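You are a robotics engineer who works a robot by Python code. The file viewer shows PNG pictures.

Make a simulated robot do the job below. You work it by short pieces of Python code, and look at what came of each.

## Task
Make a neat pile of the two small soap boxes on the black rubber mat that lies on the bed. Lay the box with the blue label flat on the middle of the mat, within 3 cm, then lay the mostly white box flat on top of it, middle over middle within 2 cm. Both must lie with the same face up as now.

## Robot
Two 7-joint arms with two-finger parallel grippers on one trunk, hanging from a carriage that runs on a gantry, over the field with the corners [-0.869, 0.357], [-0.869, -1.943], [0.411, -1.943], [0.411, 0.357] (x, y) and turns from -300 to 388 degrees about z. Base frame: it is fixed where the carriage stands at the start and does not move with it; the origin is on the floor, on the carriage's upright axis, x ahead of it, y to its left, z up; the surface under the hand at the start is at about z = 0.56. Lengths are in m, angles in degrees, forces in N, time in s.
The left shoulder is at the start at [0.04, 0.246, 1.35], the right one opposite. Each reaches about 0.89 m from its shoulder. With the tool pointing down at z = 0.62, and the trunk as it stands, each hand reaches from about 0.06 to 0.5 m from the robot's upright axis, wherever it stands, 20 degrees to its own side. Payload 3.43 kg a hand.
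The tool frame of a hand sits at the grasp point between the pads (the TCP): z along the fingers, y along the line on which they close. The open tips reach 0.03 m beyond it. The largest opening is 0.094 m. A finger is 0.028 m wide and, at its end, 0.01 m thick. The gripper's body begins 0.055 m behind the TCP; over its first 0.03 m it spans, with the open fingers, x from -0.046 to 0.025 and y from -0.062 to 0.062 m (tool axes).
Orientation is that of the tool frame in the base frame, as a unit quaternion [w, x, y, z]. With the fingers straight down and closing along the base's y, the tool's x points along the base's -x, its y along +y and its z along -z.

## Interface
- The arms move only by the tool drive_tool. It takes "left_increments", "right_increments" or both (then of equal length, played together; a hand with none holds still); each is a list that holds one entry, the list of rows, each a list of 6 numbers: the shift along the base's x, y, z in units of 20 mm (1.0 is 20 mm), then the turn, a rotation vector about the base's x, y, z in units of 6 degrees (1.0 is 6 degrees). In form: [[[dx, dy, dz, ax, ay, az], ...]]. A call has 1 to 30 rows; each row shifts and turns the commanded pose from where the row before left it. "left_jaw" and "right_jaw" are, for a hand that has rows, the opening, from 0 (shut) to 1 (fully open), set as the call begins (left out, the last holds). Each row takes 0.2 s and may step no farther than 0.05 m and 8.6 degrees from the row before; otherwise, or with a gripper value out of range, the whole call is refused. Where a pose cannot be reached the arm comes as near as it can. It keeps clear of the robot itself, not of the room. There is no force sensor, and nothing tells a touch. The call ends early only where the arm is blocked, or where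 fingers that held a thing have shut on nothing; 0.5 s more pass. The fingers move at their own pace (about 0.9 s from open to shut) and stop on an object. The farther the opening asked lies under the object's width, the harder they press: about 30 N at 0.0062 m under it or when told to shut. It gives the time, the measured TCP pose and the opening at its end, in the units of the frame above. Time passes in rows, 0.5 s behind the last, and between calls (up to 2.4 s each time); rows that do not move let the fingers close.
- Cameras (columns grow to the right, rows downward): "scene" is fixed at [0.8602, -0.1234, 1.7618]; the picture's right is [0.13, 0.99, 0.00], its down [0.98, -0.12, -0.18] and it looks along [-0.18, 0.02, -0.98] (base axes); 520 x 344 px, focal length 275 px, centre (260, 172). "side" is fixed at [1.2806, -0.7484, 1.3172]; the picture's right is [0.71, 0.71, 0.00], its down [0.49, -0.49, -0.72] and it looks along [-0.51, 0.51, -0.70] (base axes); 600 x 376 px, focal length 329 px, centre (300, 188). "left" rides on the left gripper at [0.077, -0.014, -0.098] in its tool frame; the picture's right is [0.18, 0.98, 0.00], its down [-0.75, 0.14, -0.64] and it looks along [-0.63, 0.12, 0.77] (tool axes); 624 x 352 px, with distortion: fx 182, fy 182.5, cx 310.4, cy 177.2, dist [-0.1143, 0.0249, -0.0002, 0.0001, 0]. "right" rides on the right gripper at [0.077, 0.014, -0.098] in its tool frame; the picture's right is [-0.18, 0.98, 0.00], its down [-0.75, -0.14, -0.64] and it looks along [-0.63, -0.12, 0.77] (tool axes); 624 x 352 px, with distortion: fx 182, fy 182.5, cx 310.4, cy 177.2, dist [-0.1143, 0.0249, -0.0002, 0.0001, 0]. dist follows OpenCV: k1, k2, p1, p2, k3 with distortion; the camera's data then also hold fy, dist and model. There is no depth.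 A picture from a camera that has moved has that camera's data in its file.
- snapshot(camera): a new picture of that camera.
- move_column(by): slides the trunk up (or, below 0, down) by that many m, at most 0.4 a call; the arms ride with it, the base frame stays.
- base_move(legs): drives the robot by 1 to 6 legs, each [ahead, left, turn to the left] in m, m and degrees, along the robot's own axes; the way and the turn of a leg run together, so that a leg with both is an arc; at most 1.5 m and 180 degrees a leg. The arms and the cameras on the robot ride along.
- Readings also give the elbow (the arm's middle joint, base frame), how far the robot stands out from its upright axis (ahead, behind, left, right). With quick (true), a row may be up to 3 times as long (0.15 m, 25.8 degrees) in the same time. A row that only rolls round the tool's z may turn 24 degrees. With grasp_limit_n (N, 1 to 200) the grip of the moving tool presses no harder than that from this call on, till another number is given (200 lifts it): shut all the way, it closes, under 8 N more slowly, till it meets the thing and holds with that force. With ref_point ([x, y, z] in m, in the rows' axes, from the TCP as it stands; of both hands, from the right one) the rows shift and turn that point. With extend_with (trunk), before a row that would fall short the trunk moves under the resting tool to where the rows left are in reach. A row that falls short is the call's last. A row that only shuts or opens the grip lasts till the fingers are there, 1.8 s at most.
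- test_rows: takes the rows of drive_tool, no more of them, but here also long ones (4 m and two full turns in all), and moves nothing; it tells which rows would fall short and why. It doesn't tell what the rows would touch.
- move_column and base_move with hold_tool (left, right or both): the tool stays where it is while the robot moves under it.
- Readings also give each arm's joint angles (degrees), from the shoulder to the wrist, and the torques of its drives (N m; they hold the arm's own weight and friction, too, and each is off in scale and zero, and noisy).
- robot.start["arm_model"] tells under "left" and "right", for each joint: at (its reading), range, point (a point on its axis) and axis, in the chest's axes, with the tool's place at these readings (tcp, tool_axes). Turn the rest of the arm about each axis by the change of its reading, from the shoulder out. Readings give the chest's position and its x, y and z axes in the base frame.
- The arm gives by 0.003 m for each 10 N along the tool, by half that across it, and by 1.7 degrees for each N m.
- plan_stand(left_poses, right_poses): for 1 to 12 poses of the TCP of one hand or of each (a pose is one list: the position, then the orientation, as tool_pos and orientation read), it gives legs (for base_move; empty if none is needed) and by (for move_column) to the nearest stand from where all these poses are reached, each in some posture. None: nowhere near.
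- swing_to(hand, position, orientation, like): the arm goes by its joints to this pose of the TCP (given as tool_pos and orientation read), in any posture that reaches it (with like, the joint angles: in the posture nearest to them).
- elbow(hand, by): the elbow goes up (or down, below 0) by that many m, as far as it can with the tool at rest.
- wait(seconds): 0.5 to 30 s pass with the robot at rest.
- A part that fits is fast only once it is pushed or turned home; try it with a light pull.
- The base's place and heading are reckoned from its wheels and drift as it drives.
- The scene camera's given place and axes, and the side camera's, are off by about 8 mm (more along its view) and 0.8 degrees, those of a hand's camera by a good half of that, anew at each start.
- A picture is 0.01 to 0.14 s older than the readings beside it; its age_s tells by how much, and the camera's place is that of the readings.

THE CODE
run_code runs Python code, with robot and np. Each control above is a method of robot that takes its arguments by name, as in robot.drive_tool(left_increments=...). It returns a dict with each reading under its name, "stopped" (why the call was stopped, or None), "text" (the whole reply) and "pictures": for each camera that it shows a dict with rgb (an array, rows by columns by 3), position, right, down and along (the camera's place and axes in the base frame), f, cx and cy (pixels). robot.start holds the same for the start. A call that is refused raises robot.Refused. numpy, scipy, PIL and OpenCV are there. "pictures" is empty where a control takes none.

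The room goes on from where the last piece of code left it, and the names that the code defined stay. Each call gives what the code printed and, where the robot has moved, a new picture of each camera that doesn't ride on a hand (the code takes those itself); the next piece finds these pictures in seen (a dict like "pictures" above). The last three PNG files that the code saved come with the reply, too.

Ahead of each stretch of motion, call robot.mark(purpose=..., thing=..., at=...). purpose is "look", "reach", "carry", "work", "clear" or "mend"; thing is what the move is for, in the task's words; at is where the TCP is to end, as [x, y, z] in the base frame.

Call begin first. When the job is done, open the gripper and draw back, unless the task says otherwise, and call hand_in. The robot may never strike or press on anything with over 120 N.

Request:
begin()

```text
The code runs in /workdir/runs/start0.
time: 0.0
left_tool_pos: [0.4309, 0.1728, 0.8707]
left_orientation: [0.0, 0.0, 1.0, 0.001]
left_width: 0.0939
left_joint angles: [1.2, 0.5, -11.9, 101.5, 3.4, -102.5, 8.6]
left_joint torques: [9.0, -1.24, -0.35, 5.67, -0.03, -0.08, -0.04]
left_elbow: [0.0765, 0.2404, 1.0148]
right_tool_pos: [0.4211, -0.1894, 0.807]
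right_orientation: [0.0, 0.0, 1.0, 0.0]
right_width: 0.094
right_joint angles: [-1.1, 0.5, -9.9, 93.9, 6.2, -92.8, 3.8]
right_joint torques: [11.3, -1.93, 0.01, 9.32, -0.24, -0.07, 0.14]
right_elbow: [0.0676, -0.2448, 1.0096]
trunk travel left (down, up): [-0.503, 0.278]
robot x, y, heading: [0.0025, 0.0003, -0.1]
stands out: [0.476, 0.094, 0.305, 0.305]
chest position: [0.0006, 0.0001, 1.3476]
chest axes: [[1.0, 0.0, 0.0], [0.0, 1.0, 0.0], [0.0, 0.0, 1.0]]
at 0 s; pictures: scene, side
```

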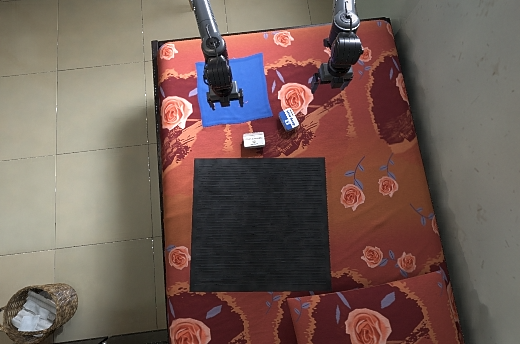

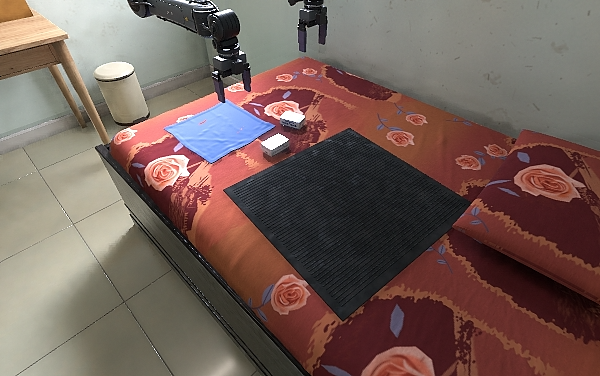

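```python
from PIL import Image
import cv2
print(robot.start.keys())
P=robot.start['pictures']
for k,v in P.items():
    print(k,{a:(b if a!='rgb' else b.shape) for a,b in v.items()})
def crop(p,box,s,name):
    im=Image.fromarray(p['rgb']).crop(box); im=im.resize((im.width*s,im.height*s),Image.BICUBIC); im.save(name)
crop(P['scene'],(230,95,320,165),10,'a.png')
crop(P['side'],(245,100,325,165),11,'b.png')
print(robot.start['arm_model'])
L=robot.snapshot(camera='left');R=robot.snapshot(camera='right')
print(L['text'],L.keys())
Image.fromarray(np.vstack([L['pictures']['left']['rgb'],R['pictures']['right']['rgb']])).resize((1248,1408),Image.BICUBIC).save('c.png')
```

```text
dict_keys(['stopped', 'text', 'time', 'left_tool_pos', 'left_orientation', 'left_width', 'left_joint angles', 'left_joint torques', 'left_elbow', 'right_tool_pos', 'right_orientation', 'right_width', 'right_joint angles', 'right_joint torques', 'right_elbow', 'trunk travel left (down, up)', 'robot x, y, heading', 'stands out', 'chest position', 'chest axes', 'pictures', 'arm_model'])
scene {'position': array([ 0.8602, -0.1234,  1.7618]), 'right': array([0.1264, 0.992 , 0.    ]), 'down': array([ 0.9758, -0.1243, -0.18  ]), 'along': array([-0.1785,  0.0227, -0.9837]), 'f': 274.8, 'cx': 260.0, 'cy': 172.0, 'age_s': 0.077, 'rgb': (344, 520, 3)}
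right {'position': array([ 0.3456, -0.1766,  0.9056]), 'right': array([1.845e-01, 9.829e-01, 9.000e-04]), 'down': array([ 0.7537, -0.1421,  0.6417]), 'along': array([ 0.6308, -0.1178, -0.7669]), 'f': 182.0, 'cx': 310.4, 'cy': 177.2, 'fy': 182.5, 'dist': array([-1.143e-01,  2.490e-02, -2.000e-04,  1.000e-04,  0.000e+00]), 'model': 'radial', 'age_s': 0.036, 'rgb': (352, 624, 3)}
left {'position': array([0.3513, 0.1574, 0.9668]), 'right': array([-1.841e-01,  9.829e-01, -8.000e-04]), 'down': array([0.7535, 0.1417, 0.642 ]), 'along': array([ 0.6312,  0.1175, -0.7668]), 'f': 182.0, 'cx': 310.4, 'cy': 177.2, 'fy': 182.5, 'dist': array([-1.143e-01,  2.490e-02, -2.000e-04,  1.000e-04,  0.000e+00]), 'model': 'radial', 'age_s': 0.03, 'rgb': (352, 624, 3)}
side {'position': array([ 1.2806, -0.7484,  1.3172]), 'right': array([0.7074, 0.7069, 0.    ]), 'down': array([ 0.4917, -0.492 , -0.7185]), 'along': array([-0.5078,  0.5082, -0.6956]), 'f': 329.2, 'cx': 300.0, 'cy': 188.0, 'age_s': 0.054, 'rgb': (376, 600, 3)}
{'left': {'at': [1.16, 0.5, -11.87, 101.47, 3.39, -102.53, 8.56], 'range': [[-66.0, 170.0], [-23.0, 147.0], [-147.0, 147.0], [2.0, 144.0], [-84.0, 84.0], [-115.0, 115.0], [-172.0, 172.0]], 'point': [[0.04, 0.1732, 0.0], [0.04, 0.2462, 0.0], [0.0421, 0.2471, -0.1016], [0.0775, 0.2427, -0.3381], [0.3544, 0.1841, -0.3074], [0.4299, 0.1728, -0.2904], [0.4299, 0.1728, -0.3454]], 'axis': [[0.0, -1.0, 0.0], [0.9998, 0.0, 0.0203], [-0.0203, -0.0087, 0.9998], [-0.2055, -0.9786, -0.0127], [-0.2144, 0.0324, 0.9762], [-0.1488, -0.9889, 0.0001], [0.0001, 0.0001, 1.0]], 'slides': [False, False, False, False, False, False, False], 'tcp': [0.4299, 0.1727, -0.4804], 'tool_axes': [[-1.0, 0.0, 0.0001], [0.0, 1.0, -0.0001], [-0.0001, -0.0001, -1.0]]}, 'right': {'at': [-1.07, 0.51, -9.94, 93.93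, 6.16, -92.81, 3.79], 'range': [[-66.0, 170.0], [-23.0, 147.0], [-147.0, 147.0], [2.0, 144.0], [-84.0, 84.0], [-115.0, 115.0], [-172.0, 172.0]], 'point': [[0.04, -0.1732, 0.0], [0.04, -0.2462, 0.0], [0.0381, -0.2471, -0.1016], [0.0645, -0.2438, -0.3393], [0.3444, -0.1948, -0.3568], [0.4223, -0.1896, -0.353], [0.4223, -0.1896, -0.408]], 'axis': [[0.0, -1.0, 0.0], [-0.9998, 0.0, 0.0187], [-0.0187, -0.009, -0.9998], [0.1728, -0.9849, 0.0056], [0.0489, 0.0029, -0.9988], [0.0663, -0.9978, 0.0004], [0.0, -0.0004, -1.0]], 'slides': [False, False, False, False, False, False, False], 'tcp': [0.4223, -0.1897, -0.543], 'tool_axes': [[-1.0, -0.0003, 0.0], [-0.0003, 1.0, -0.0004], [0.0, -0.0004, -1.0]]}}
taken dict_keys(['stopped', 'text', 'taken', 'pictures'])
at 0 s; pictures: a.png, b.png, c.png
```

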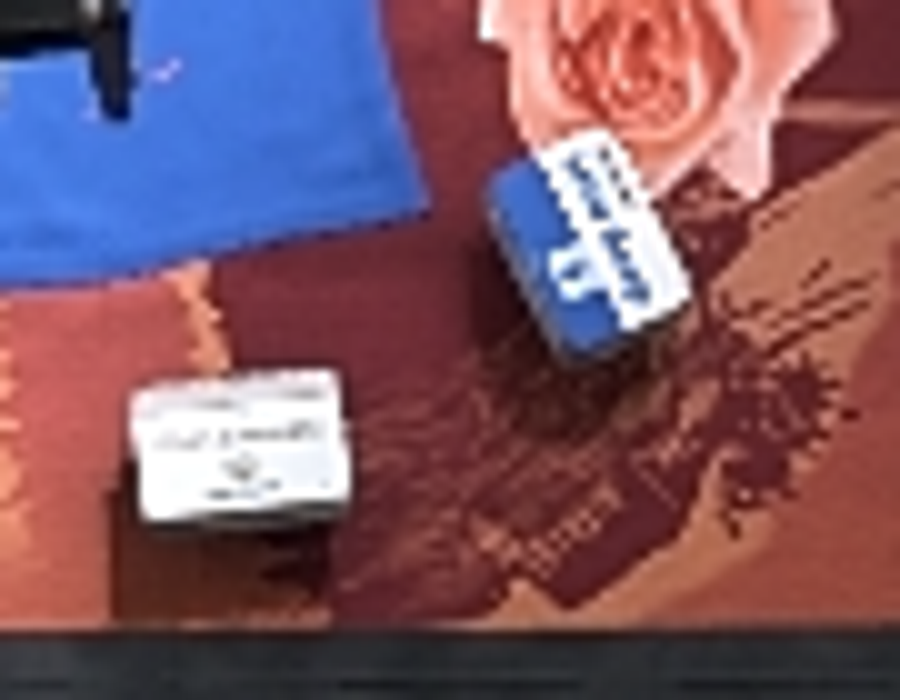

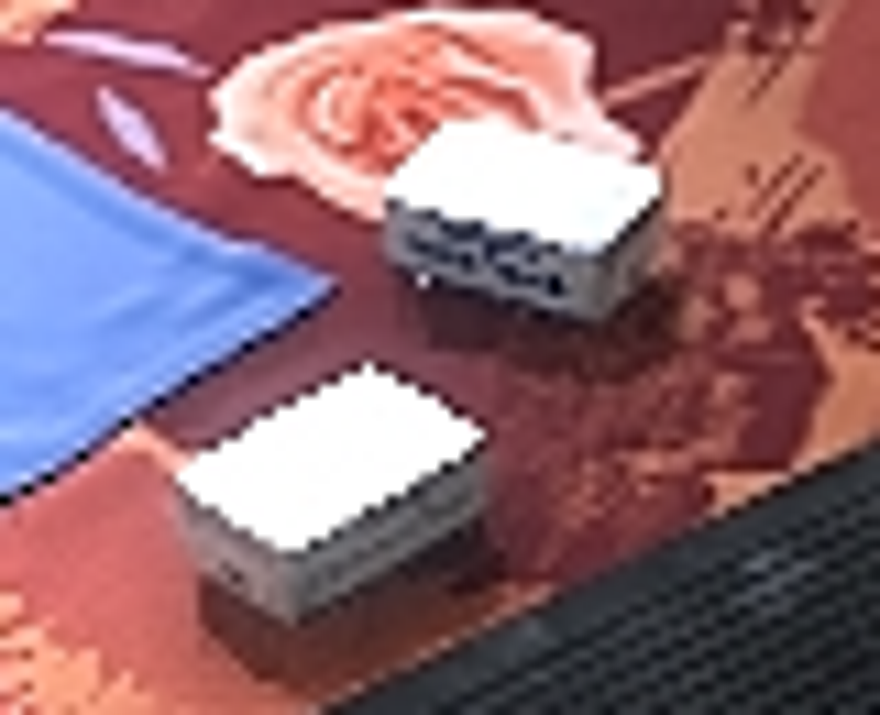

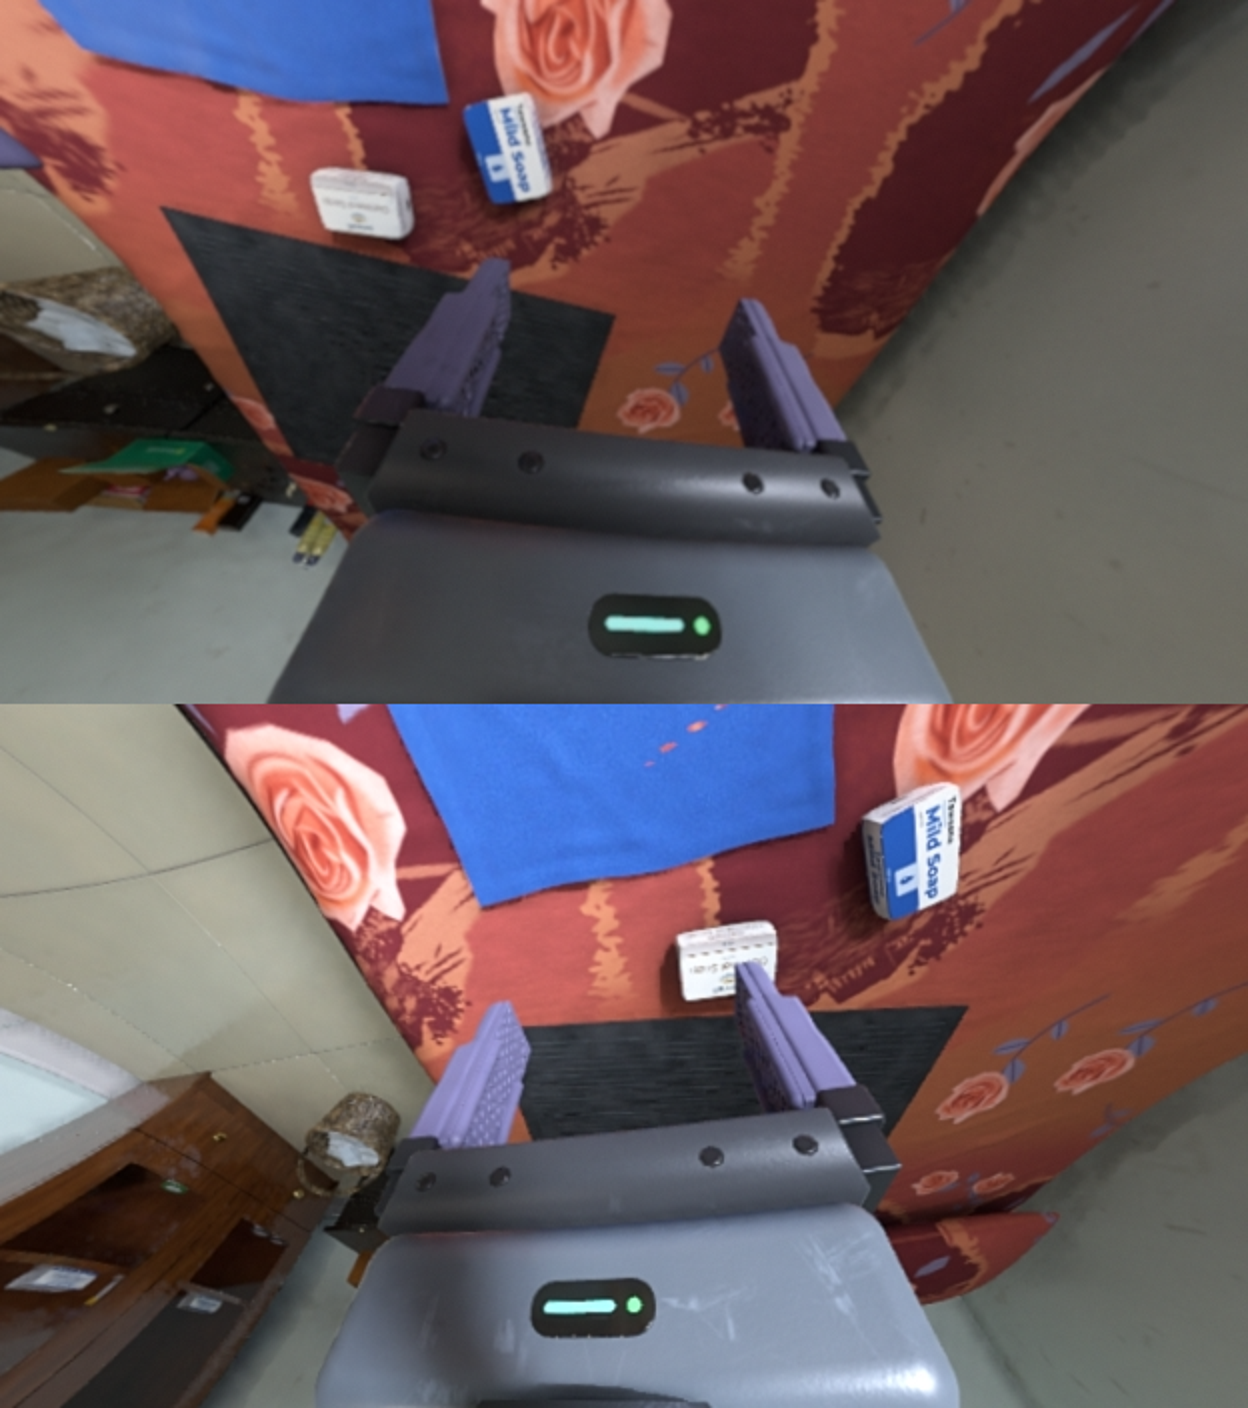

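```python
P0=dict(P); P0['left']=L['pictures']['left']; P0['right']=R['pictures']['right']
crop(P0['left'],(140,30,290,130),8,'a.png')
crop(P0['right'],(320,25,500,165),7,'b.png')
crop(P0['scene'],(175,140,345,310),6,'c.png')
```

```text
at 0 s; pictures: a.png, b.png, c.png
```

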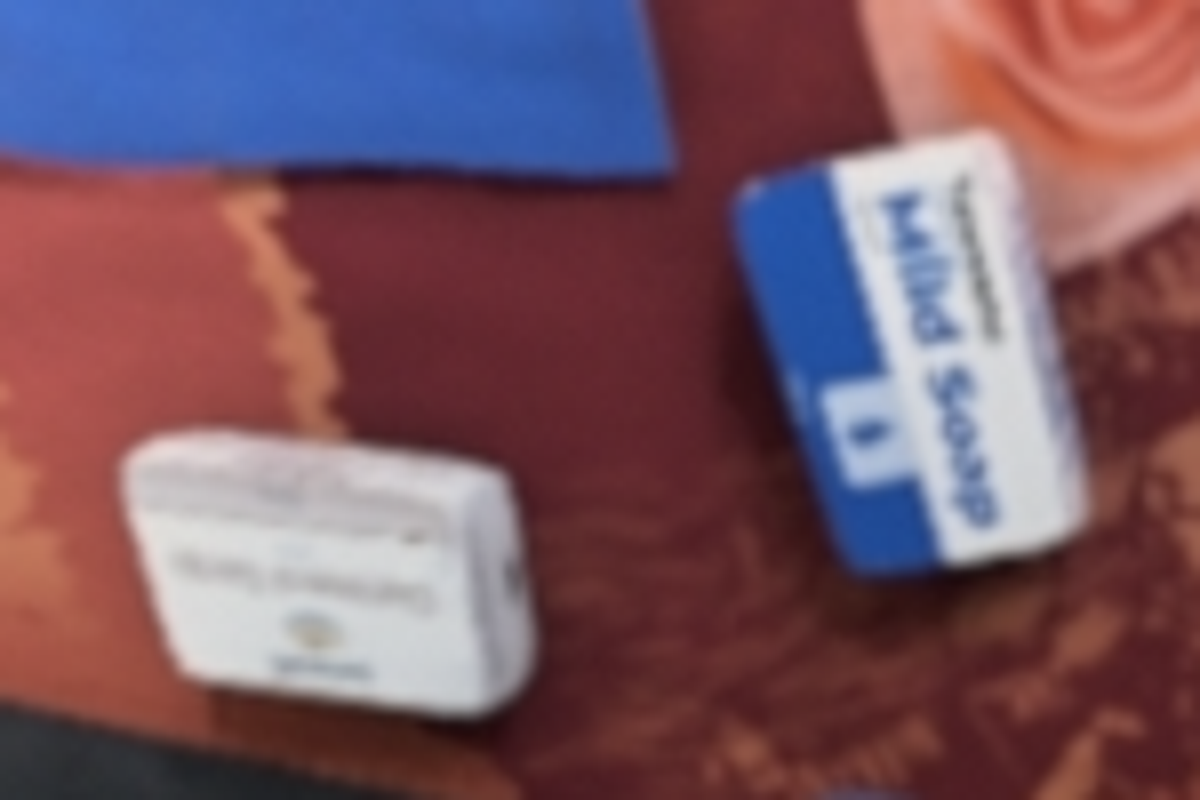

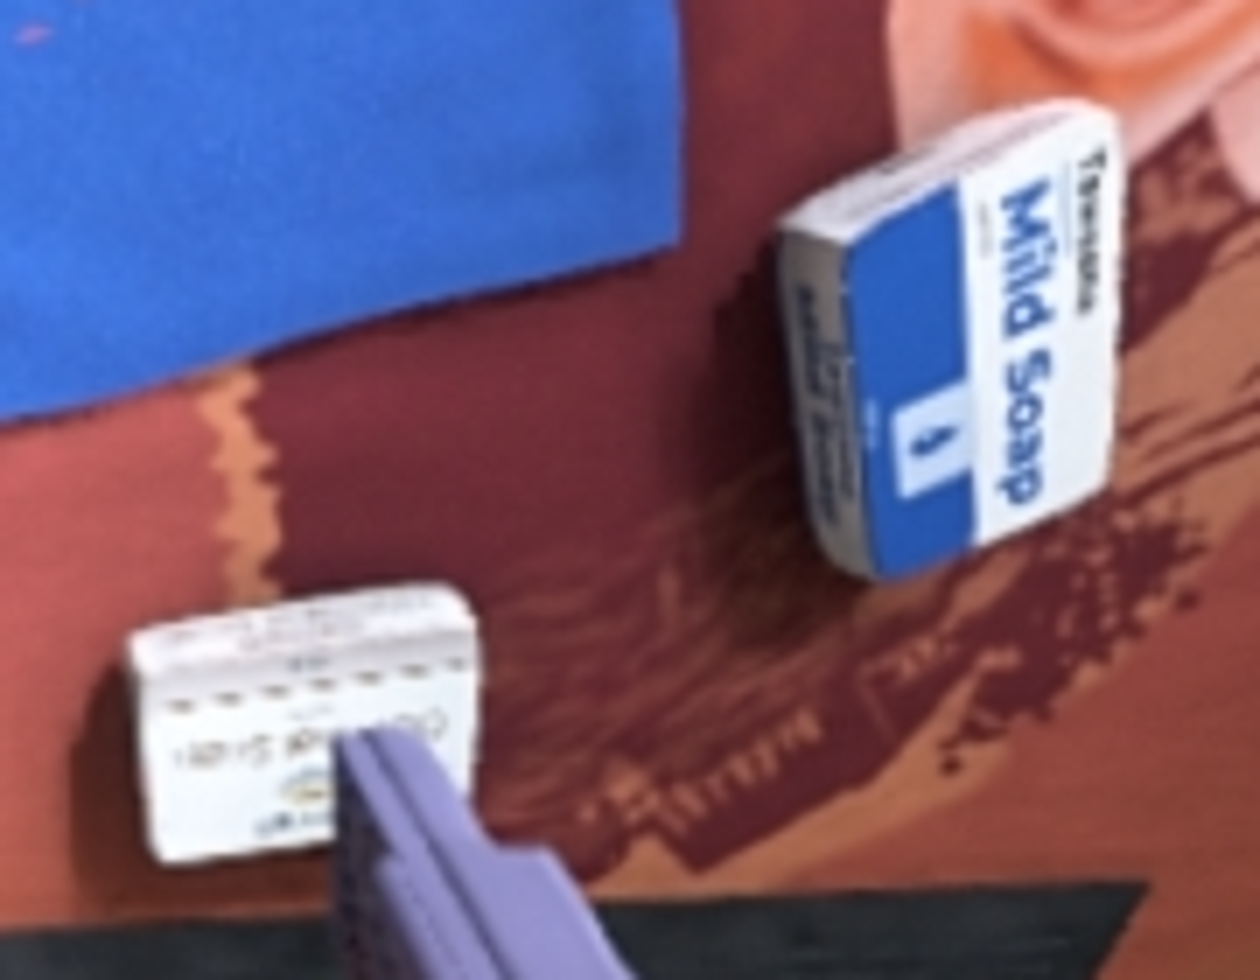

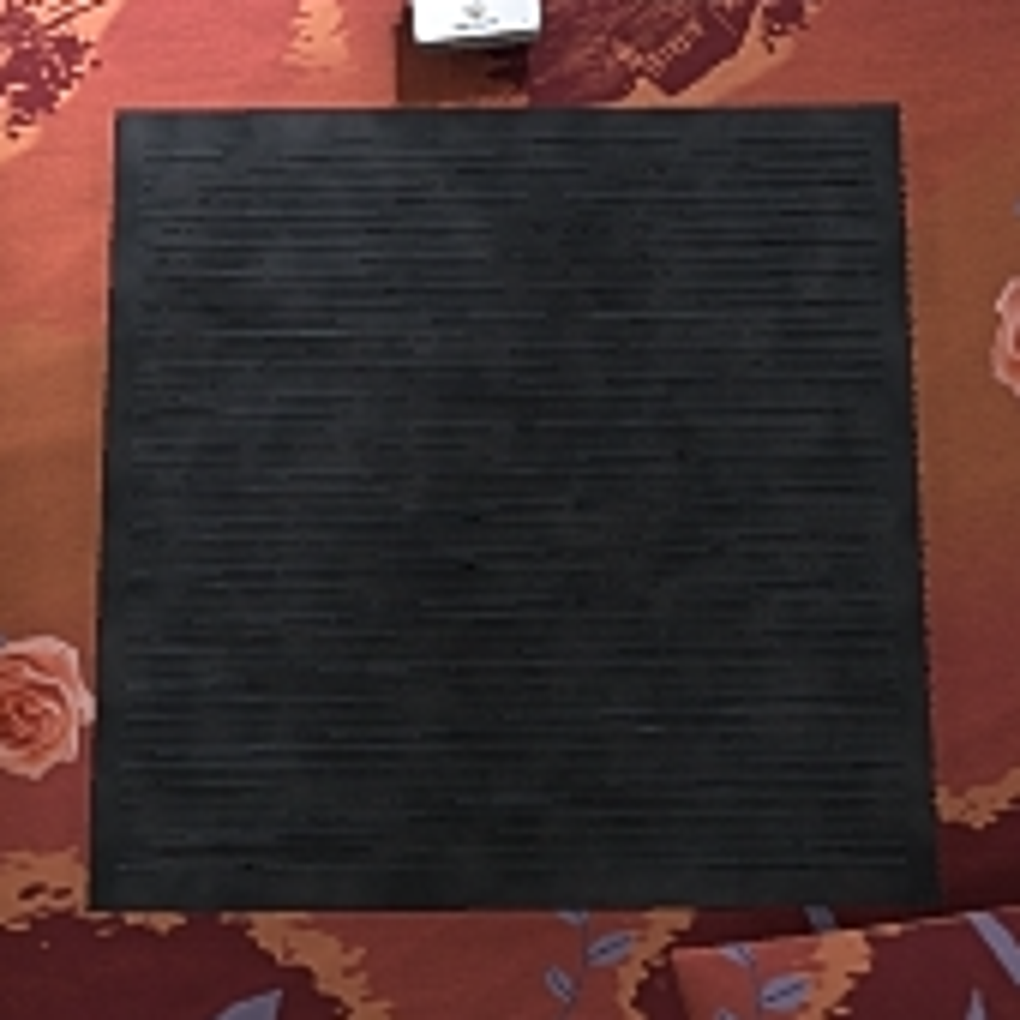

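```python
def tiles(items,name,h=12,s=12,cols=4):
    T=[]
    for p,(u,v) in items:
        im=Image.fromarray(p['rgb']).crop((u-h,v-h,u+h,v+h)).resize((2*h*s,2*h*s),Image.BICUBIC)
        a=np.array(im).copy()
        a=(255*(a/255.)**0.7).astype(np.uint8)
        cv2.drawMarker(a,(h*s,h*s),(0,255,0),cv2.MARKER_CROSS,10,1)
        cv2.putText(a,f"{u},{v}",(2,14),0,0.5,(255,255,0),1)
        a[0]=255;a[:,0]=255
        T.append(a)
    while len(T)%cols: T.append(np.zeros_like(T[0]))
    Image.fromarray(np.vstack([np.hstack(T[i:i+cols]) for i in range(0,len(T),cols)])).save(name)
tiles([(P0['side'],(223,190)),(P0['side'],(349,128)),(P0['side'],(342,321)),(P0['side'],(471,201)),
(P0['left'],(80,103)),(P0['left'],(307,158)),(P0['right'],(483,151)),(P0['side'],(275,126)),
(P0['side'],(212,163)),(P0['scene'],(203,126)),(P0['right'],(241,101)),(P0['left'],(45,25))],'a.png')
crop(P0['side'],(150,80,500,340),4,'b.png')
```

```text
at 0 s; pictures: a.png, b.png
```

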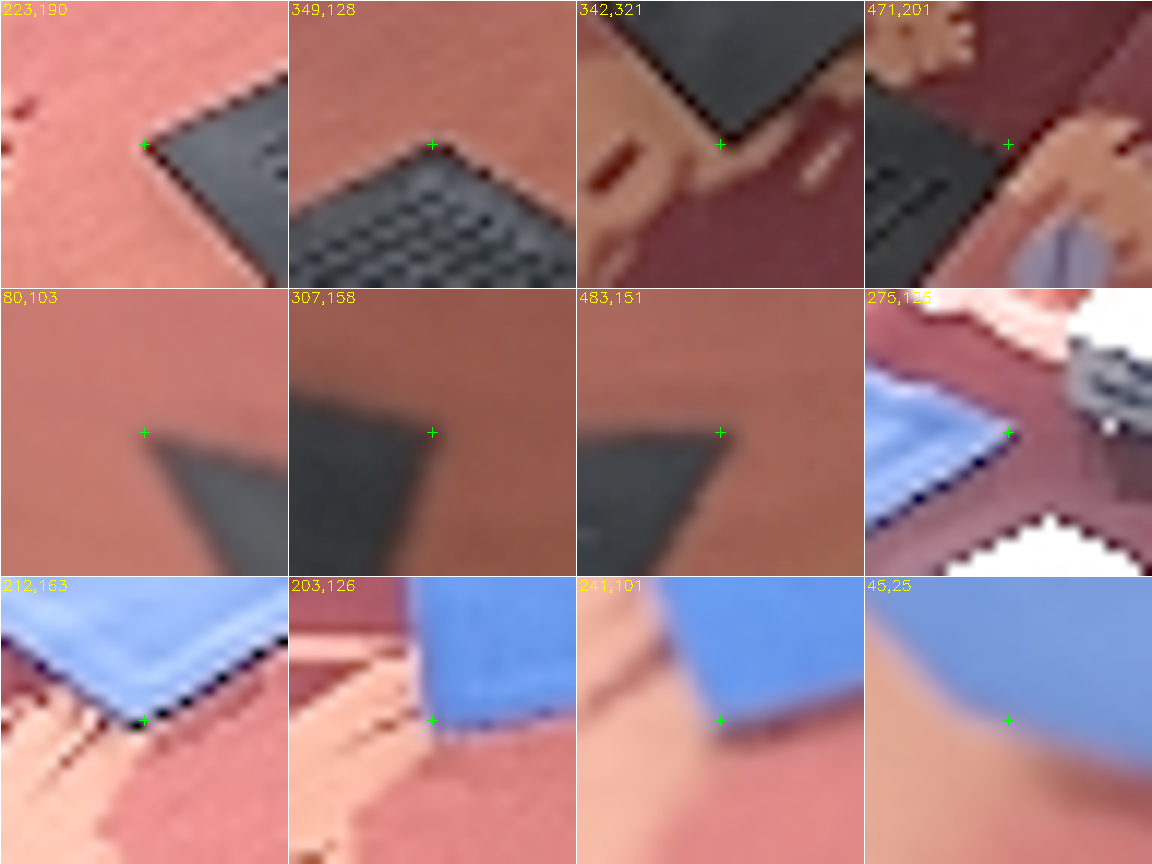

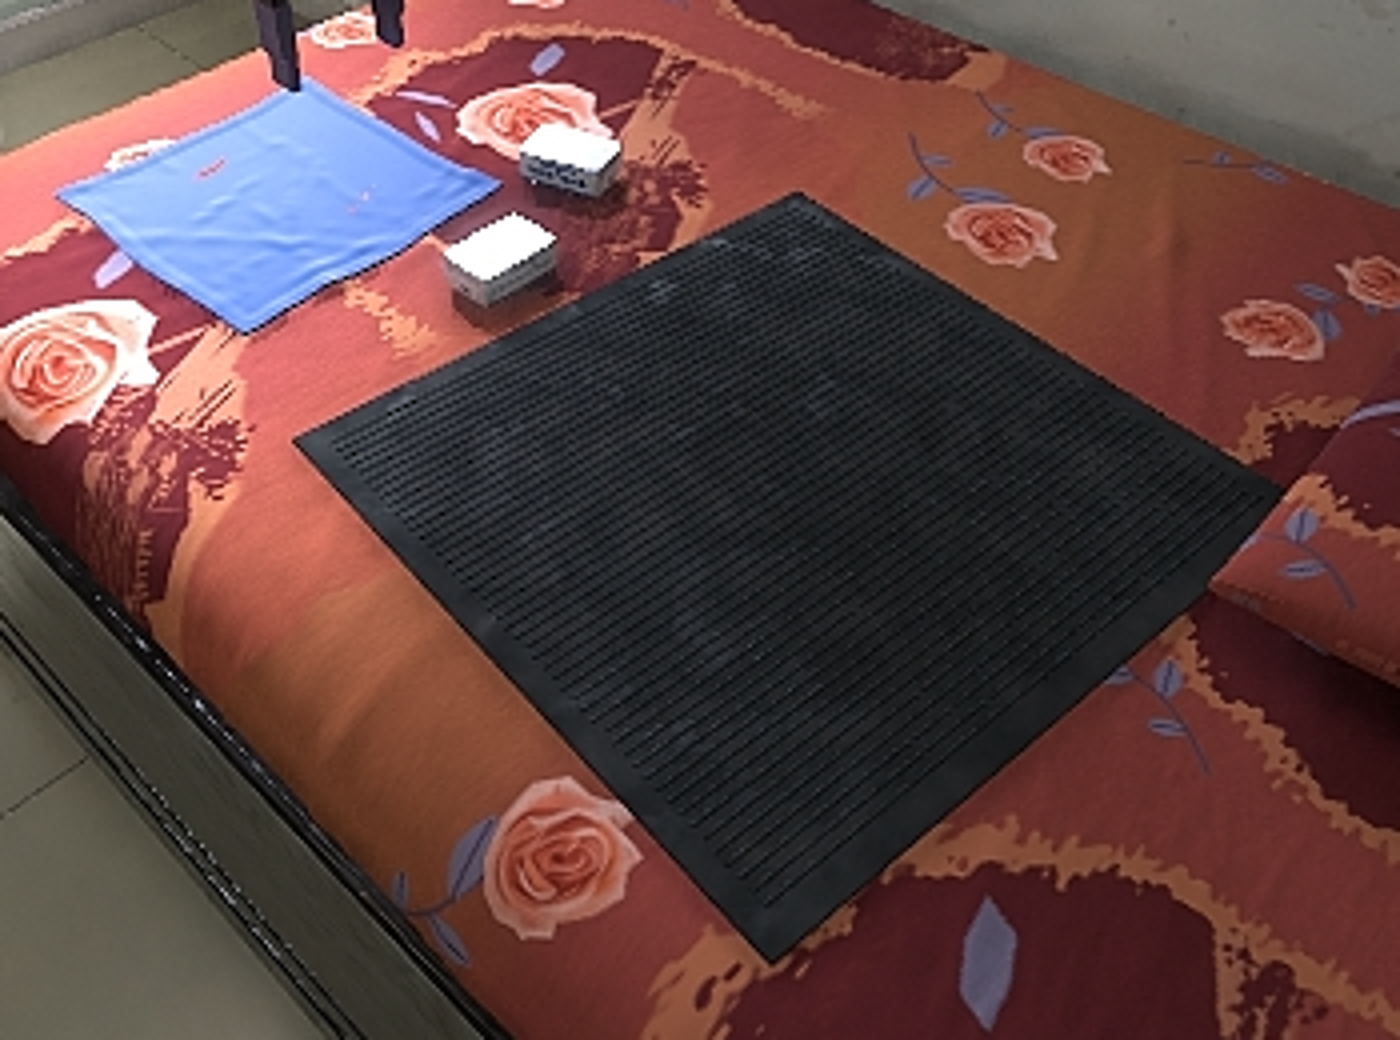

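```python
from scipy.spatial.transform import Rotation as Ro
from scipy.optimize import least_squares
np.set_printoptions(precision=4,suppress=True,linewidth=150)
def camRT(p,d=None):
    Rm=np.array([p['right'],p['down'],p['along']]).T
    U,_,Vt=np.linalg.svd(Rm);Rm=U@Vt
    t=np.array(p['position'],float)
    if d is not None:
        t=t+Rm@d[:3]; Rm=Rm@Ro.from_rotvec(d[3:6]).as_matrix()
    return Rm,t
def proj(p,X,d=None):
    Rm,t=camRT(p,d); c=(np.atleast_2d(X)-t)@Rm
    x=c[:,0]/c[:,2];y=c[:,1]/c[:,2]
    if 'dist' in p:
        k1,k2,p1,p2,k3=p['dist'];r2=x*x+y*y;q=1+k1*r2+k2*r2*r2+k3*r2**3
        x,y=x*q+2*p1*x*y+p2*(r2+2*x*x),y*q+p1*(r2+2*y*y)+2*p2*x*y
    return np.c_[p['f']*x+p['cx'],p.get('fy',p['f'])*y+p['cy']]
def ray(p,uv,d=None):
    Rm,t=camRT(p,d)
    xd=(uv[0]-p['cx'])/p['f'];yd=(uv[1]-p['cy'])/p.get('fy',p['f']);x,y=xd,yd
    if 'dist' in p:
        k1,k2,p1,p2,k3=p['dist']
        for i in range(50):
            r2=x*x+y*y;q=1+k1*r2+k2*r2*r2
            x=(xd-2*p1*x*y-p2*(r2+2*x*x))/q;y=(yd-p1*(r2+2*y*y)-2*p2*x*y)/q
    v=Rm@np.array([x,y,1]);return t,v/np.linalg.norm(v)
def onz(p,uv,z,d=None):
    t,v=ray(p,uv,d);return t+v*(z-t[2])/v[2]
sa=lambda x,y:(230+x/10,95+y/10); sb=lambda x,y:(245+x/11,100+y/11)
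la=lambda x,y:(140+x/8,30+y/8); ra=lambda x,y:(320+x/7,25+y/7); sm=lambda x,y:(175+x/6,140+y/6)
obs={
'm0':{'scene':sm(116,109),'side':(223,190),'left':(80,102.8)},
'm1':{'scene':sm(899,102),'side':(349.3,127.6),'left':(307.7,157.7),'right':(484.5,150.7)},
'm2':{'scene':sm(941,906)},
'm3':{'scene':sm(88,909),'side':(342.8,321.2)},
'c1':{'scene':sa(428,210),'side':(275.6,126),'left':la(678,175),'right':ra(682,245)},
'c0':{'scene':(203,127.6),'side':(211.3,163.5),'right':(240.4,102.6)},
'bdrop':{'scene':sa(574,270),'left':la(870,432),'right':ra(934,441)},
'bs0':{'scene':sa(533,156),'left':la(829,165),'right':ra(958,180)},
'bs1':{'scene':sa(626,334),'left':la(945,568),'right':ra(977,547)},
'b0':{'scene':sa(487,178),'left':la(728,195),'right':ra(843,247),'side':sb(383,195)},
'b1':{'scene':sa(603,124),'left':la(975,128),'right':ra(1122,100),'side':sb(460,114)},
'b2':{'scene':sa(696,296),'left':la(1074,535),'right':ra(1111,484),'side':sb(667,175)},
'b3':{'scene':sa(578,360),'left':la(850,582),'right':ra(878,587),'side':sb(596,255)},
'wlogo':{'scene':sa(241,467),'left':la(314,630),'right':ra(312,787)},
'w0':{'scene':sa(130,390),'left':la(118,468),'right':ra(135,675),'side':sb(172,476)},
'w1':{'scene':sa(339,374),'left':la(458,505),'right':ra(481,627),'side':sb(372,364)},
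'w2':{'scene':sa(352,502),'left':la(490,722),'side':sb(490,434)},
'w3':{'scene':sa(142,522),'left':la(182,682),'right':ra(157,866),'side':sb(287,556)},
}
names=['scene','side','left','right']
keys=list(obs)
def res(x):
    D={n:x[6*i:6*i+6] for i,n in enumerate(names)};X=x[24:].reshape(-1,3);r=[]
    for k,Xk in zip(keys,X):
        for n,uv in obs[k].items(): r+=list((proj(P0[n],Xk,D[n])[0]-uv)/0.5)
    for n in names:
        s=1 if n in('scene','side') else .55
        r+=list(D[n][:3]/(np.array([.005,.005,.009])*s))+list(D[n][3:]/(np.radians(.5)*s))
    Xd=dict(zip(keys,X))
    for k in('m1','m2','m3'): r.append((Xd[k][2]-Xd['m0'][2])/.002)
    return np.array(r)
x0=np.r_[np.zeros(24),np.array([onz(P0['scene'],obs[k]['scene'],.57) for k in keys]).ravel()]
s=least_squares(res,x0,loss='soft_l1',x_scale=.01);print(s.cost)
D={n:s.x[6*i:6*i+6] for i,n in enumerate(names)};X=dict(zip(keys,s.x[24:].reshape(-1,3)))
for n in D:print(n,D[n][:3],np.degrees(D[n][3:]))
for k in X:print(k,X[k])
for c in 'mbw':
    Q=np.array([X[c+str(i)] for i in range(4)]);E=np.roll(Q,-1,0)-Q
    print(c,Q.mean(0),np.linalg.norm(E,axis=1),np.degrees(np.arctan2(E[:,1],E[:,0])))
```

```text
16.255397821296985
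scene [0.001  0.0023 0.0068] [-0.5068  0.1005 -0.6131]
side [0.0008 0.0015 0.0032] [ 0.0177  0.2126 -0.0768]
left [ 0.0005  0.001  -0.0013] [-0.0216 -0.2958  0.1506]
right [-0.0012 -0.0007 -0.0031] [-0.0044 -0.0609 -0.2777]
m0 [ 0.5595 -0.377   0.5587]
m1 [0.6228 0.1998 0.5593]
m2 [1.1828 0.1416 0.5587]
m3 [ 1.1164 -0.4377  0.5591]
c1 [ 0.4051 -0.0043  0.56  ]
c0 [ 0.4225 -0.3283  0.5613]
bdrop [0.4516 0.052  0.5902]
bs0 [0.3945 0.0425 0.5897]
bs1 [0.4815 0.0716 0.5902]
b0 [0.4045 0.019  0.5893]
b1 [0.3839 0.075  0.5891]
b2 [0.4689 0.1039 0.5893]
b3 [0.4894 0.0471 0.5893]
wlogo [ 0.5239 -0.1044  0.5898]
w0 [ 0.4845 -0.1496  0.5882]
w1 [ 0.4853 -0.0584  0.5872]
w2 [ 0.5442 -0.0579  0.5899]
w3 [ 0.5437 -0.1494  0.5884]
m [ 0.8704 -0.1183  0.5589] [0.5803 0.563  0.5831 0.5602] [ 83.7419  -5.9363 -96.5352 173.7755]
b [0.4367 0.0613 0.5892] [0.0596 0.0898 0.0604 0.0894] [ 110.2281   18.8123  -70.1858 -161.6896]
w [ 0.5144 -0.1038  0.5884] [0.0913 0.059  0.0915 0.0592] [  89.5282    0.4318  -90.3057 -179.7427]
at 0 s; pictures: none, as the robot has not moved
```

```python
def ortho(p,xr,yr,z,d=None,res=.001):
    xs=np.arange(xr[0],xr[1],res);ys=np.arange(yr[0],yr[1],res)
    G=np.stack(np.meshgrid(xs,ys,indexing='ij'),-1);G=np.concatenate([G,np.full(G.shape[:2]+(1,),z)],-1)
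    uv=(proj(p,G.reshape(-1,3),d).reshape(len(xs),len(ys),2)-.5).astype(np.float32)
    return cv2.remap(p['rgb'],uv[...,0],uv[...,1],cv2.INTER_CUBIC)
def ncc(a,b):
    a=cv2.cvtColor(a,cv2.COLOR_RGB2GRAY).astype(float);b=cv2.cvtColor(b,cv2.COLOR_RGB2GRAY).astype(float)
    f=lambda a:cv2.GaussianBlur(a,(0,0),2)-cv2.GaussianBlur(a,(0,0),10)
    a=f(a);b=f(b);return (a*b).sum()/np.sqrt((a*a).sum()*(b*b).sum())
for xr,yr in [((.51,.58),(.03,.16)),((.44,.54),(-.27,-.18))]:
    for a,b in [('left','right'),('scene','side'),('side','right')]:
        zs=np.arange(.54,.575,.001)
        c=[ncc(ortho(P0[a],xr,yr,z,D[a]),ortho(P0[b],xr,yr,z,D[b])) for z in zs]
        print(xr,yr,a,b,zs[np.argmax(c)].round(4),np.max(c).round(2))
def zfor(p,uv,xy,d):
    t,v=ray(p,uv,d);s=(np.array(xy)-t[:2])@v[:2]/(v[:2]@v[:2]);return t+s*v
print(zfor(P0['side'],sb(293,624),X['w3'][:2],D['side']),zfor(P0['side'],sb(594,322),X['b3'][:2],D['side']),zfor(P0['right'],ra(778,224),X['b0'][:2],D['right']))
R0=Ro.from_quat([0,1,0,0])
def Ry(yaw): return Ro.from_euler('z',yaw,degrees=True)*R0
def q(yaw):
    x,y,z,w=Ry(yaw).as_quat();return [w,x,y,z]
print(robot.plan_stand(left_poses=[[.437,.061,.59]+q(18.6)],right_poses=[[.514,-.104,.59]+q(89.6)])['text'])
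print(robot.plan_stand(left_poses=[[.87,-.118,.59]+q(-6.2),[.87,-.118,.70]+q(-6.2)],right_poses=[[.87,-.118,.62]+q(-6.2),[.87,-.118,.74]+q(-6.2)])['text'])
print(robot.plan_stand(left_poses=[[.437,.061,.59]+q(18.6),[.437,.061,.7]+q(18.6),[.87,-.118,.59]+q(-6.2),[.87,-.118,.70]+q(-6.2)],right_poses=[[.514,-.104,.59]+q(89.6),[.514,-.104,.7]+q(89.6),[.87,-.118,.62]+q(-6.2),[.87,-.118,.74]+q(-6.2)])['text'])
```

```text
(0.51, 0.58) (0.03, 0.16) left right 0.556 0.95
(0.51, 0.58) (0.03, 0.16) scene side 0.555 0.91
(0.51, 0.58) (0.03, 0.16) side right 0.555 0.91
(0.44, 0.54) (-0.27, -0.18) left right 0.557 0.97
(0.44, 0.54) (-0.27, -0.18) scene side 0.556 0.92
(0.44, 0.54) (-0.27, -0.18) side right 0.555 0.91
[ 0.5434 -0.1498  0.5598] [0.4885 0.0463 0.5596] [0.4036 0.0193 0.5605]
legs: []
by: -0.3
legs: [[0.4081, -0.15, 0.0]]
by: -0.3
legs: [[0.375, 0.0, 0.0], [0.0, 0.0, -15.0]]
by: -0.2
at 0 s; pictures: scene, side
```

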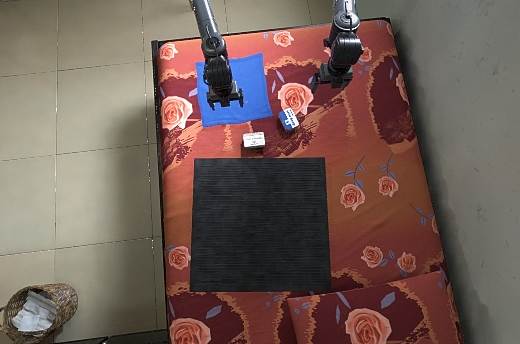

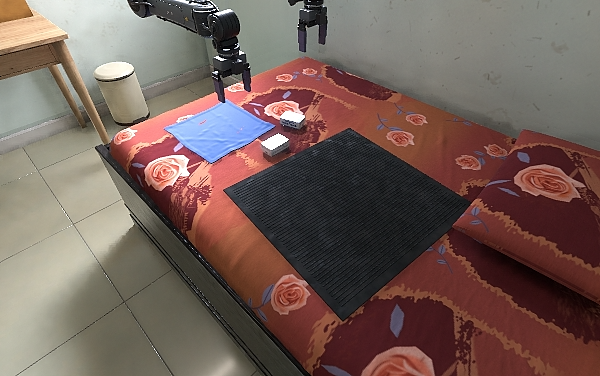

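```python
AM=robot.start['arm_model']
def fk(h,qq):
    m=AM[h];Rr=Ro.identity();t=np.zeros(3);pts=[]
    for i in range(7):
        p=np.array(m['point'][i]);a=np.array(m['axis'][i]);pts.append(Rr.apply(p)+t)
        r=Ro.from_rotvec(a/np.linalg.norm(a)*np.radians(qq[i]-m['at'][i]))
        t=t+Rr.apply(p-r.apply(p));Rr=Rr*r
    return Rr.apply(m['tcp'])+t,Rr*Ro.from_matrix(np.array(m['tool_axes']).T),np.array(pts)
def ik(h,pos,yaw,chest,q0=None):
    m=AM[h];q0=np.array(m['at'] if q0 is None else q0);rg=np.array(m['range'])
    def f(x):
        p,r,_=fk(h,x);return np.r_[(p+chest-pos)*1000,np.degrees((r*Ry(yaw).inv()).as_rotvec())*3,(x-q0)*.004]
    s=least_squares(f,q0,bounds=(rg[:,0],rg[:,1]));return s.x.round(0),np.linalg.norm(s.fun[:6]).round(2)
for dz in(-.1,-.13,-.16,-.2):
    print('dz',dz)
    c=np.array([0,0,1.35+dz])
    for z in(.59,.7):
        print(' pick',z,ik('left',[.437,.061,z],18.6,c),ik('right',[.514,-.104,z],89.6,c))
    c=np.array([.4,-.118,1.35+dz])
    for z in(.59,.7):
        print(' put',z,ik('left',[.87,-.118,z],-6.2,c),ik('right',[.87,-.118,z+.03],-6.2,c))
```

```text
dz -0.1
 pick 0.59 (array([ 11., -10., -21.,  57.,  15., -70.,  27.]), np.float64(0.0)) (array([ 29.,  -3., -23.,  35., -19., -62., -51.]), np.float64(0.0))
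 pick 0.7 (array([  7.,  -4., -28.,  82.,  17., -90.,  30.]), np.float64(0.0)) (array([ 20.,  -3., -13.,  66., -31., -86., -45.]), np.float64(0.0))
 put 0.59 (array([ 23., -15., -25.,  37.,   6., -64.,  16.]), np.float64(0.0)) (array([ 19., -15., -24.,  48.,  15., -71.,  20.]), np.float64(0.0))
 put 0.7 (array([ 16., -10., -29.,  69.,   7., -87.,  17.]), np.float64(0.0)) (array([ 16.,  -9., -31.,  74.,  16., -92.,  23.]), np.float64(0.0))
dz -0.13
 pick 0.59 (array([  9.,  -8., -23.,  65.,  16., -76.,  27.]), np.float64(0.0)) (array([ 26.,  -1., -22.,  47., -24., -69., -47.]), np.float64(0.0))
 pick 0.7 (array([  8.,  -3., -29.,  87.,  16., -95.,  32.]), np.float64(0.0)) (array([ 19.,  -5., -10.,  72., -31., -92., -47.]), np.float64(0.0))
 put 0.59 (array([ 20., -13., -26.,  49.,   7., -72.,  16.]), np.float64(0.0)) (array([ 17., -13., -27.,  57.,  16., -78.,  20.]), np.float64(0.0))
 put 0.7 (array([ 16.,  -9., -30.,  74.,   7., -92.,  18.]), np.float64(0.0)) (array([ 16.,  -8., -32.,  79.,  15., -97.,  25.]), np.float64(0.0))
dz -0.16
 pick 0.59 (array([  8.,  -6., -25.,  72.,  17., -82.,  28.]), np.float64(0.0)) (array([ 23.,  -1., -19.,  55., -27., -76., -45.]), np.float64(0.0))
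 pick 0.7 (array([   8.,   -2.,  -29.,   92.,   14., -100.,   34.]), np.float64(0.0)) (array([ 18.,  -7.,  -8.,  77., -31., -97., -49.]), np.float64(0.0))
 put 0.59 (array([ 17., -11., -28.,  58.,   7., -78.,  16.]), np.float64(0.0)) (array([ 16., -11., -29.,  64.,  16., -83.,  21.]), np.float64(0.0))
 put 0.7 (array([ 16.,  -9., -30.,  79.,   6., -97.,  19.]), np.float64(0.0)) (array([  17.,   -8.,  -33.,   83.,   14., -102.,   26.]), np.float64(0.0))
dz -0.2
 pick 0.59 (array([  7.,  -4., -27.,  80.,  17., -89.,  29.]), np.float64(0.0)) (array([ 21.,  -2., -14.,  64., -31., -84., -45.]), np.float64(0.0))
 pick 0.7 (array([   9.,   -1.,  -29.,   97.,   13., -106.,   36.]), np.float64(0.0)) (array([  18.,   -9.,   -6.,   83.,  -28., -104.,  -53.]), np.float64(0.0))
 put 0.59 (array([ 16., -10., -29.,  67.,   7., -86.,  17.]), np.float64(0.0)) (array([ 16., -10., -31.,  72.,  16., -90.,  23.]), np.float64(0.0))
 put 0.7 (array([  16.,   -8.,  -30.,   85.,    5., -103.,   20.]), np.float64(0.0)) (array([  18.,   -8.,  -33.,   88.,   12., -108.,   28.]), np.float64(0.0))
at 0 s; pictures: none, as the robot has not moved
```

```python
ST={'r':robot.start}
def show(r):
    ST['r']=r
    print('t',r['time'],'stopped',r['stopped'])
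    for h in('left','right'):
        print(h,r[h+'_tool_pos'],np.degrees((rot(r,h)*R0.inv()).as_rotvec()).round(1),r[h+'_width'],r[h+'_joint angles'],r[h+'_joint torques'])
    print(r['robot x, y, heading'],r['chest position'])
def rot(r,h):
    w,x,y,z=r[h+'_orientation'];return Ro.from_quat([x,y,z,w])
def path(p0,r0,ctrl,yaw,n):
    # Bezier path with eased timing
    C=np.array([p0]+list(ctrl),float);u=np.linspace(0,1,400)
    def bez(t):
        B=C.copy()
        while len(B)>1:B=B[:-1]*(1-t)+B[1:]*t
        return B[0]
    Pp=np.array([bez(t) for t in u]);sl=np.r_[0,np.cumsum(np.linalg.norm(np.diff(Pp,axis=0),axis=1))]
    tt=np.linspace(0,1,n+1);e=3*tt**2-2*tt**3
    Q=np.array([np.interp(e*sl[-1],sl,Pp[:,k]) for k in range(3)]).T
    rv=np.degrees((Ry(yaw)*r0.inv()).as_rotvec())
    return np.c_[np.diff(Q,axis=0)/.02,np.outer(np.diff(e),rv)/6].tolist()
def go(h,ctrl,yaw,n,jaw=None,p0=None,r0=None,**kw):
    r=ST['r'];rows=path(r[h+'_tool_pos'] if p0 is None else p0,rot(r,h) if r0 is None else r0,ctrl,yaw,n)
    a={h+'_increments':[rows]}
    if kw.pop('test',False):
        print(robot.test_rows(**a)['text']);return
    if jaw is not None:a[h+'_jaw']=jaw
    r=robot.drive_tool(**a,**kw);show(r);return r
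robot.mark(purpose='reach',thing='soap box with the blue label',at=[.437,.061,.593])
show(robot.move_column(by=-.12))
go('left',[[.437,.061,.72],[.437,.061,.655]],18.6,7,test=True)
```

```text
t 2.0 stopped None
left [0.4299, 0.172, 0.7495] [0.1 0.  0. ] 0.0939 [1.2, 0.5, -11.9, 101.4, 3.3, -102.5, 8.6] [8.31, -1.33, -0.46, 5.74, -0.06, 0.0, -0.07]
right [0.4219, -0.1893, 0.6868] [0. 0. 0.] 0.094 [-1.0, 0.6, -10.5, 93.9, 8.1, -92.8, 2.4] [11.61, -2.46, 0.08, 8.92, -0.3, 0.0, 0.08]
[0.0025, 0.0003, -0.1] [-0.0004, -0.0006, 1.2292]
every row is in reach
at 2 s; pictures: scene, side
```

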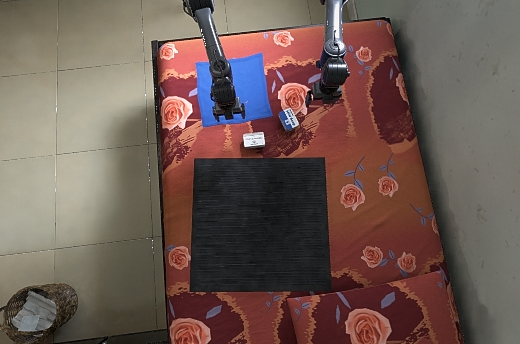

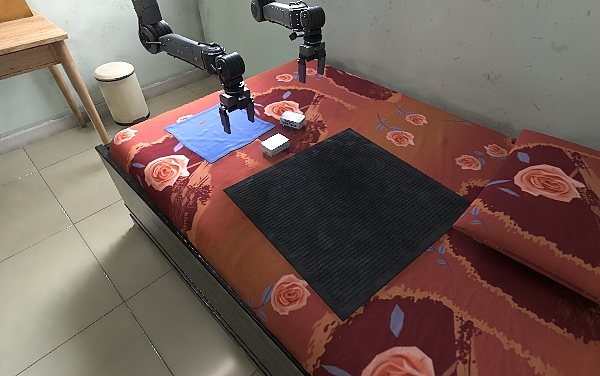

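```python
snap=lambda c:robot.snapshot(camera=c)['pictures'][c]
P1={c:snap(c) for c in('left','right')}
go('left',[[.437,.061,.72],[.437,.061,.655]],18.6,7)
P2={c:snap(c) for c in('left','right')}
def boxpts(c,yaw,l,w,z0,z1):
    r=Ro.from_euler('z',yaw,degrees=True)
    return np.array([r.apply([a*l/2,b*w/2,0])+[c[0],c[1],z] for z in(z1,z0) for a,b in((-1,-1),(-1,1),(1,1),(1,-1))])
def over(p,pts,box,s,name,d=None):
    im=Image.fromarray(p['rgb']).crop(box); a=np.array(im.resize((im.width*s,im.height*s),Image.BICUBIC))
    for u in (proj(p,pts,d)-box[:2])*s: cv2.drawMarker(a,tuple(int(round(k)) for k in u),(0,255,0),cv2.MARKER_CROSS,10,1)
    Image.fromarray(a).save(name)
over(P2['left'],boxpts((.4367,.0613),18.6,.09,.06,.556,.589),(180,0,460,230),5,'a.png',D['left'])
```

```text
t 3.9 stopped None
left [0.4358, 0.0626, 0.6548] [ 0.2  0.1 18.5] 0.0939 [7.1, -4.5, -26.3, 78.0, 13.9, -86.4, 31.4] [9.29, -3.65, -0.48, 5.79, -0.08, -0.08, -0.12]
right [0.4217, -0.189, 0.6865] [0. 0. 0.] 0.094 [-1.0, 0.6, -10.5, 93.8, 8.1, -92.7, 2.4] [11.09, -2.44, 0.12, 9.18, -0.22, -0.08, 0.12]
[0.0025, 0.0003, -0.1] [-0.0006, -0.0005, 1.2292]
at 4 s; pictures: scene, side, a.png
```

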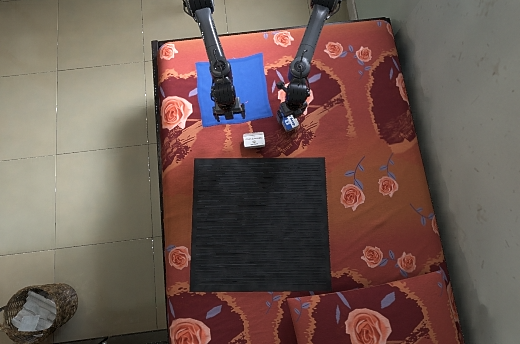

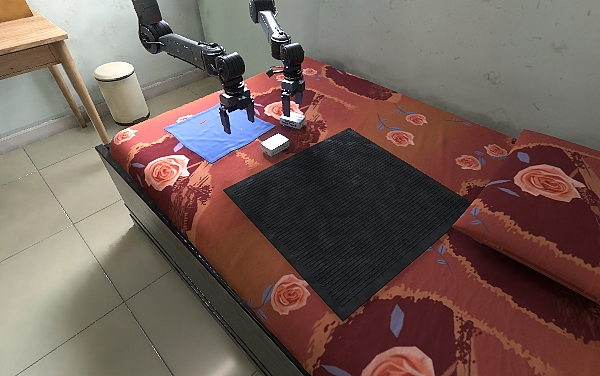

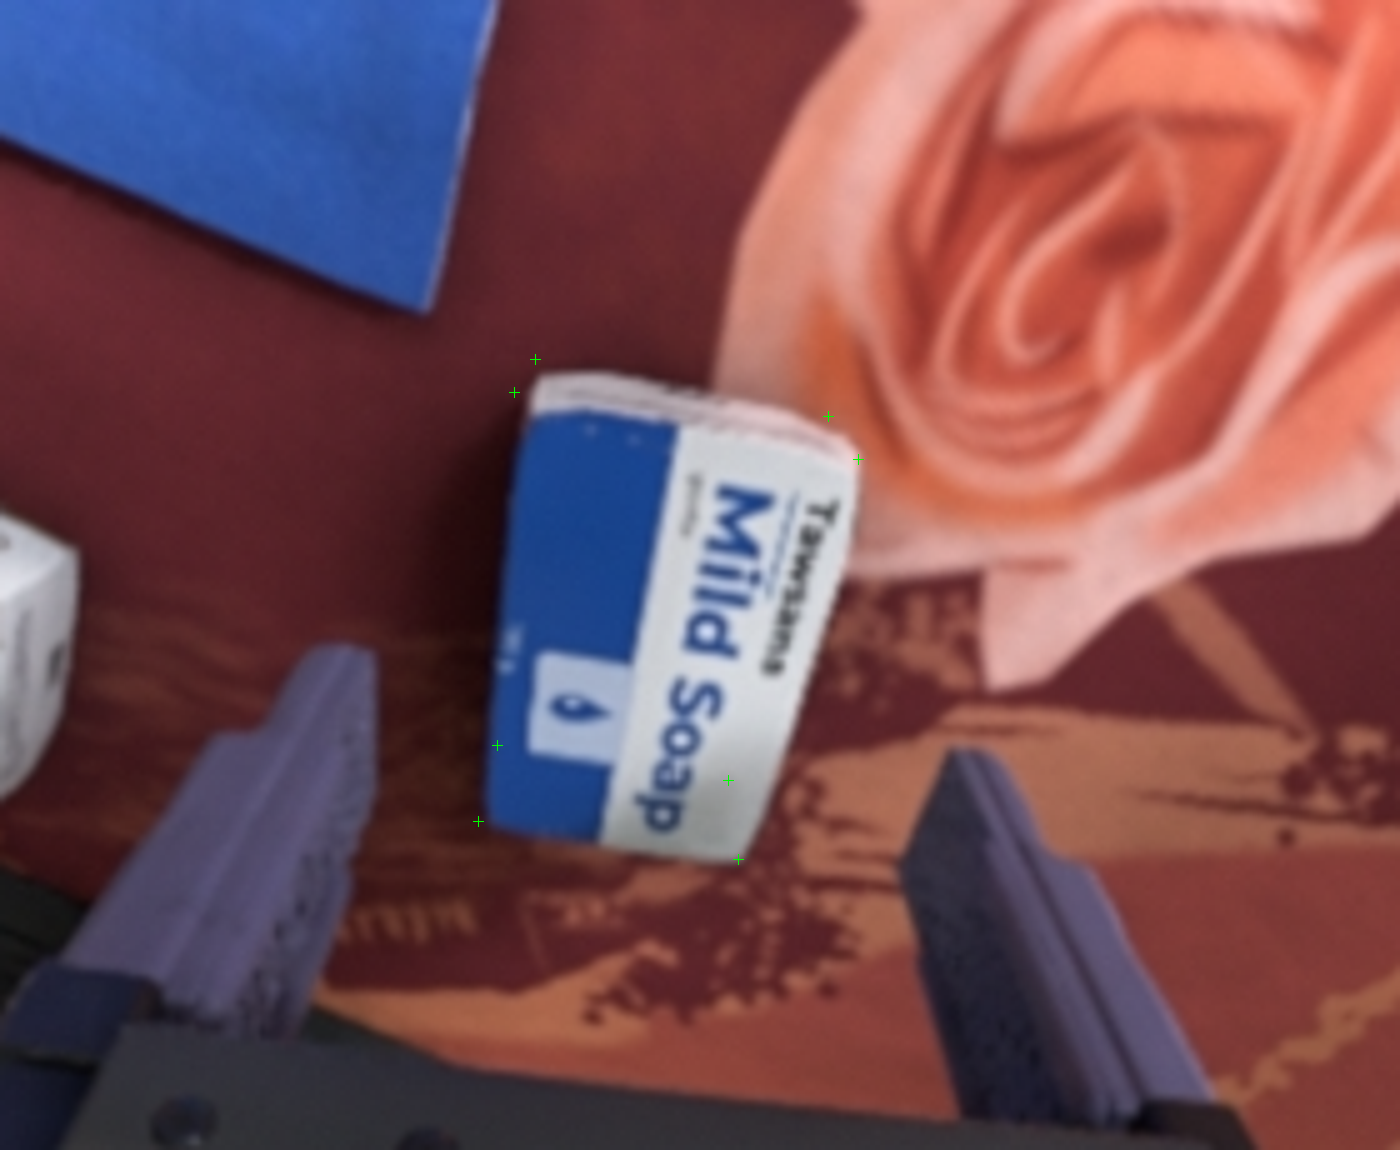

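```python
go('left',[[.437,.062,.593]],18.6,5)
show(robot.drive_tool(left_increments=[[[0]*6]],left_jaw=0,grasp_limit_n=15))
P3={c:snap(c) for c in('left','right','side')}
crop(P3['left'],(130,0,510,300),3,'a.png');crop(P3['right'],(330,40,624,260),4,'b.png');crop(P3['side'],(245,70,335,165),9,'c.png')
```

```text
t 5.3 stopped None
left [0.4388, 0.063, 0.5933] [-0.5 -0.1 18.5] 0.0939 [9.1, -7.4, -22.3, 64.2, 11.5, -74.8, 30.6] [9.68, -4.47, -1.51, 5.75, 0.02, 0.03, -0.05]
right [0.4218, -0.1892, 0.6864] [0. 0. 0.] 0.094 [-1.0, 0.6, -10.5, 93.8, 8.1, -92.7, 2.4] [11.2, -2.52, 0.01, 9.15, -0.24, -0.07, 0.11]
[0.0025, 0.0003, -0.1] [-0.0006, -0.0006, 1.2292]
t 7.1 stopped None
left [0.4386, 0.0629, 0.5931] [-0.5 -0.1 18.5] 0.0657 [9.1, -7.4, -22.3, 64.3, 11.5, -74.7, 30.6] [10.2, -4.39, -0.91, 4.99, -0.12, -0.02, -0.05]
right [0.4217, -0.1892, 0.6864] [0. 0. 0.] 0.094 [-1.0, 0.6, -10.4, 93.8, 8.1, -92.7, 2.4] [11.22, -2.0, -0.11, 9.36, -0.22, -0.08, 0.12]
[0.0025, 0.0003, -0.1] [-0.0006, -0.0006, 1.2292]
at 7 s; pictures: scene, side, a.png, b.png, c.png
```

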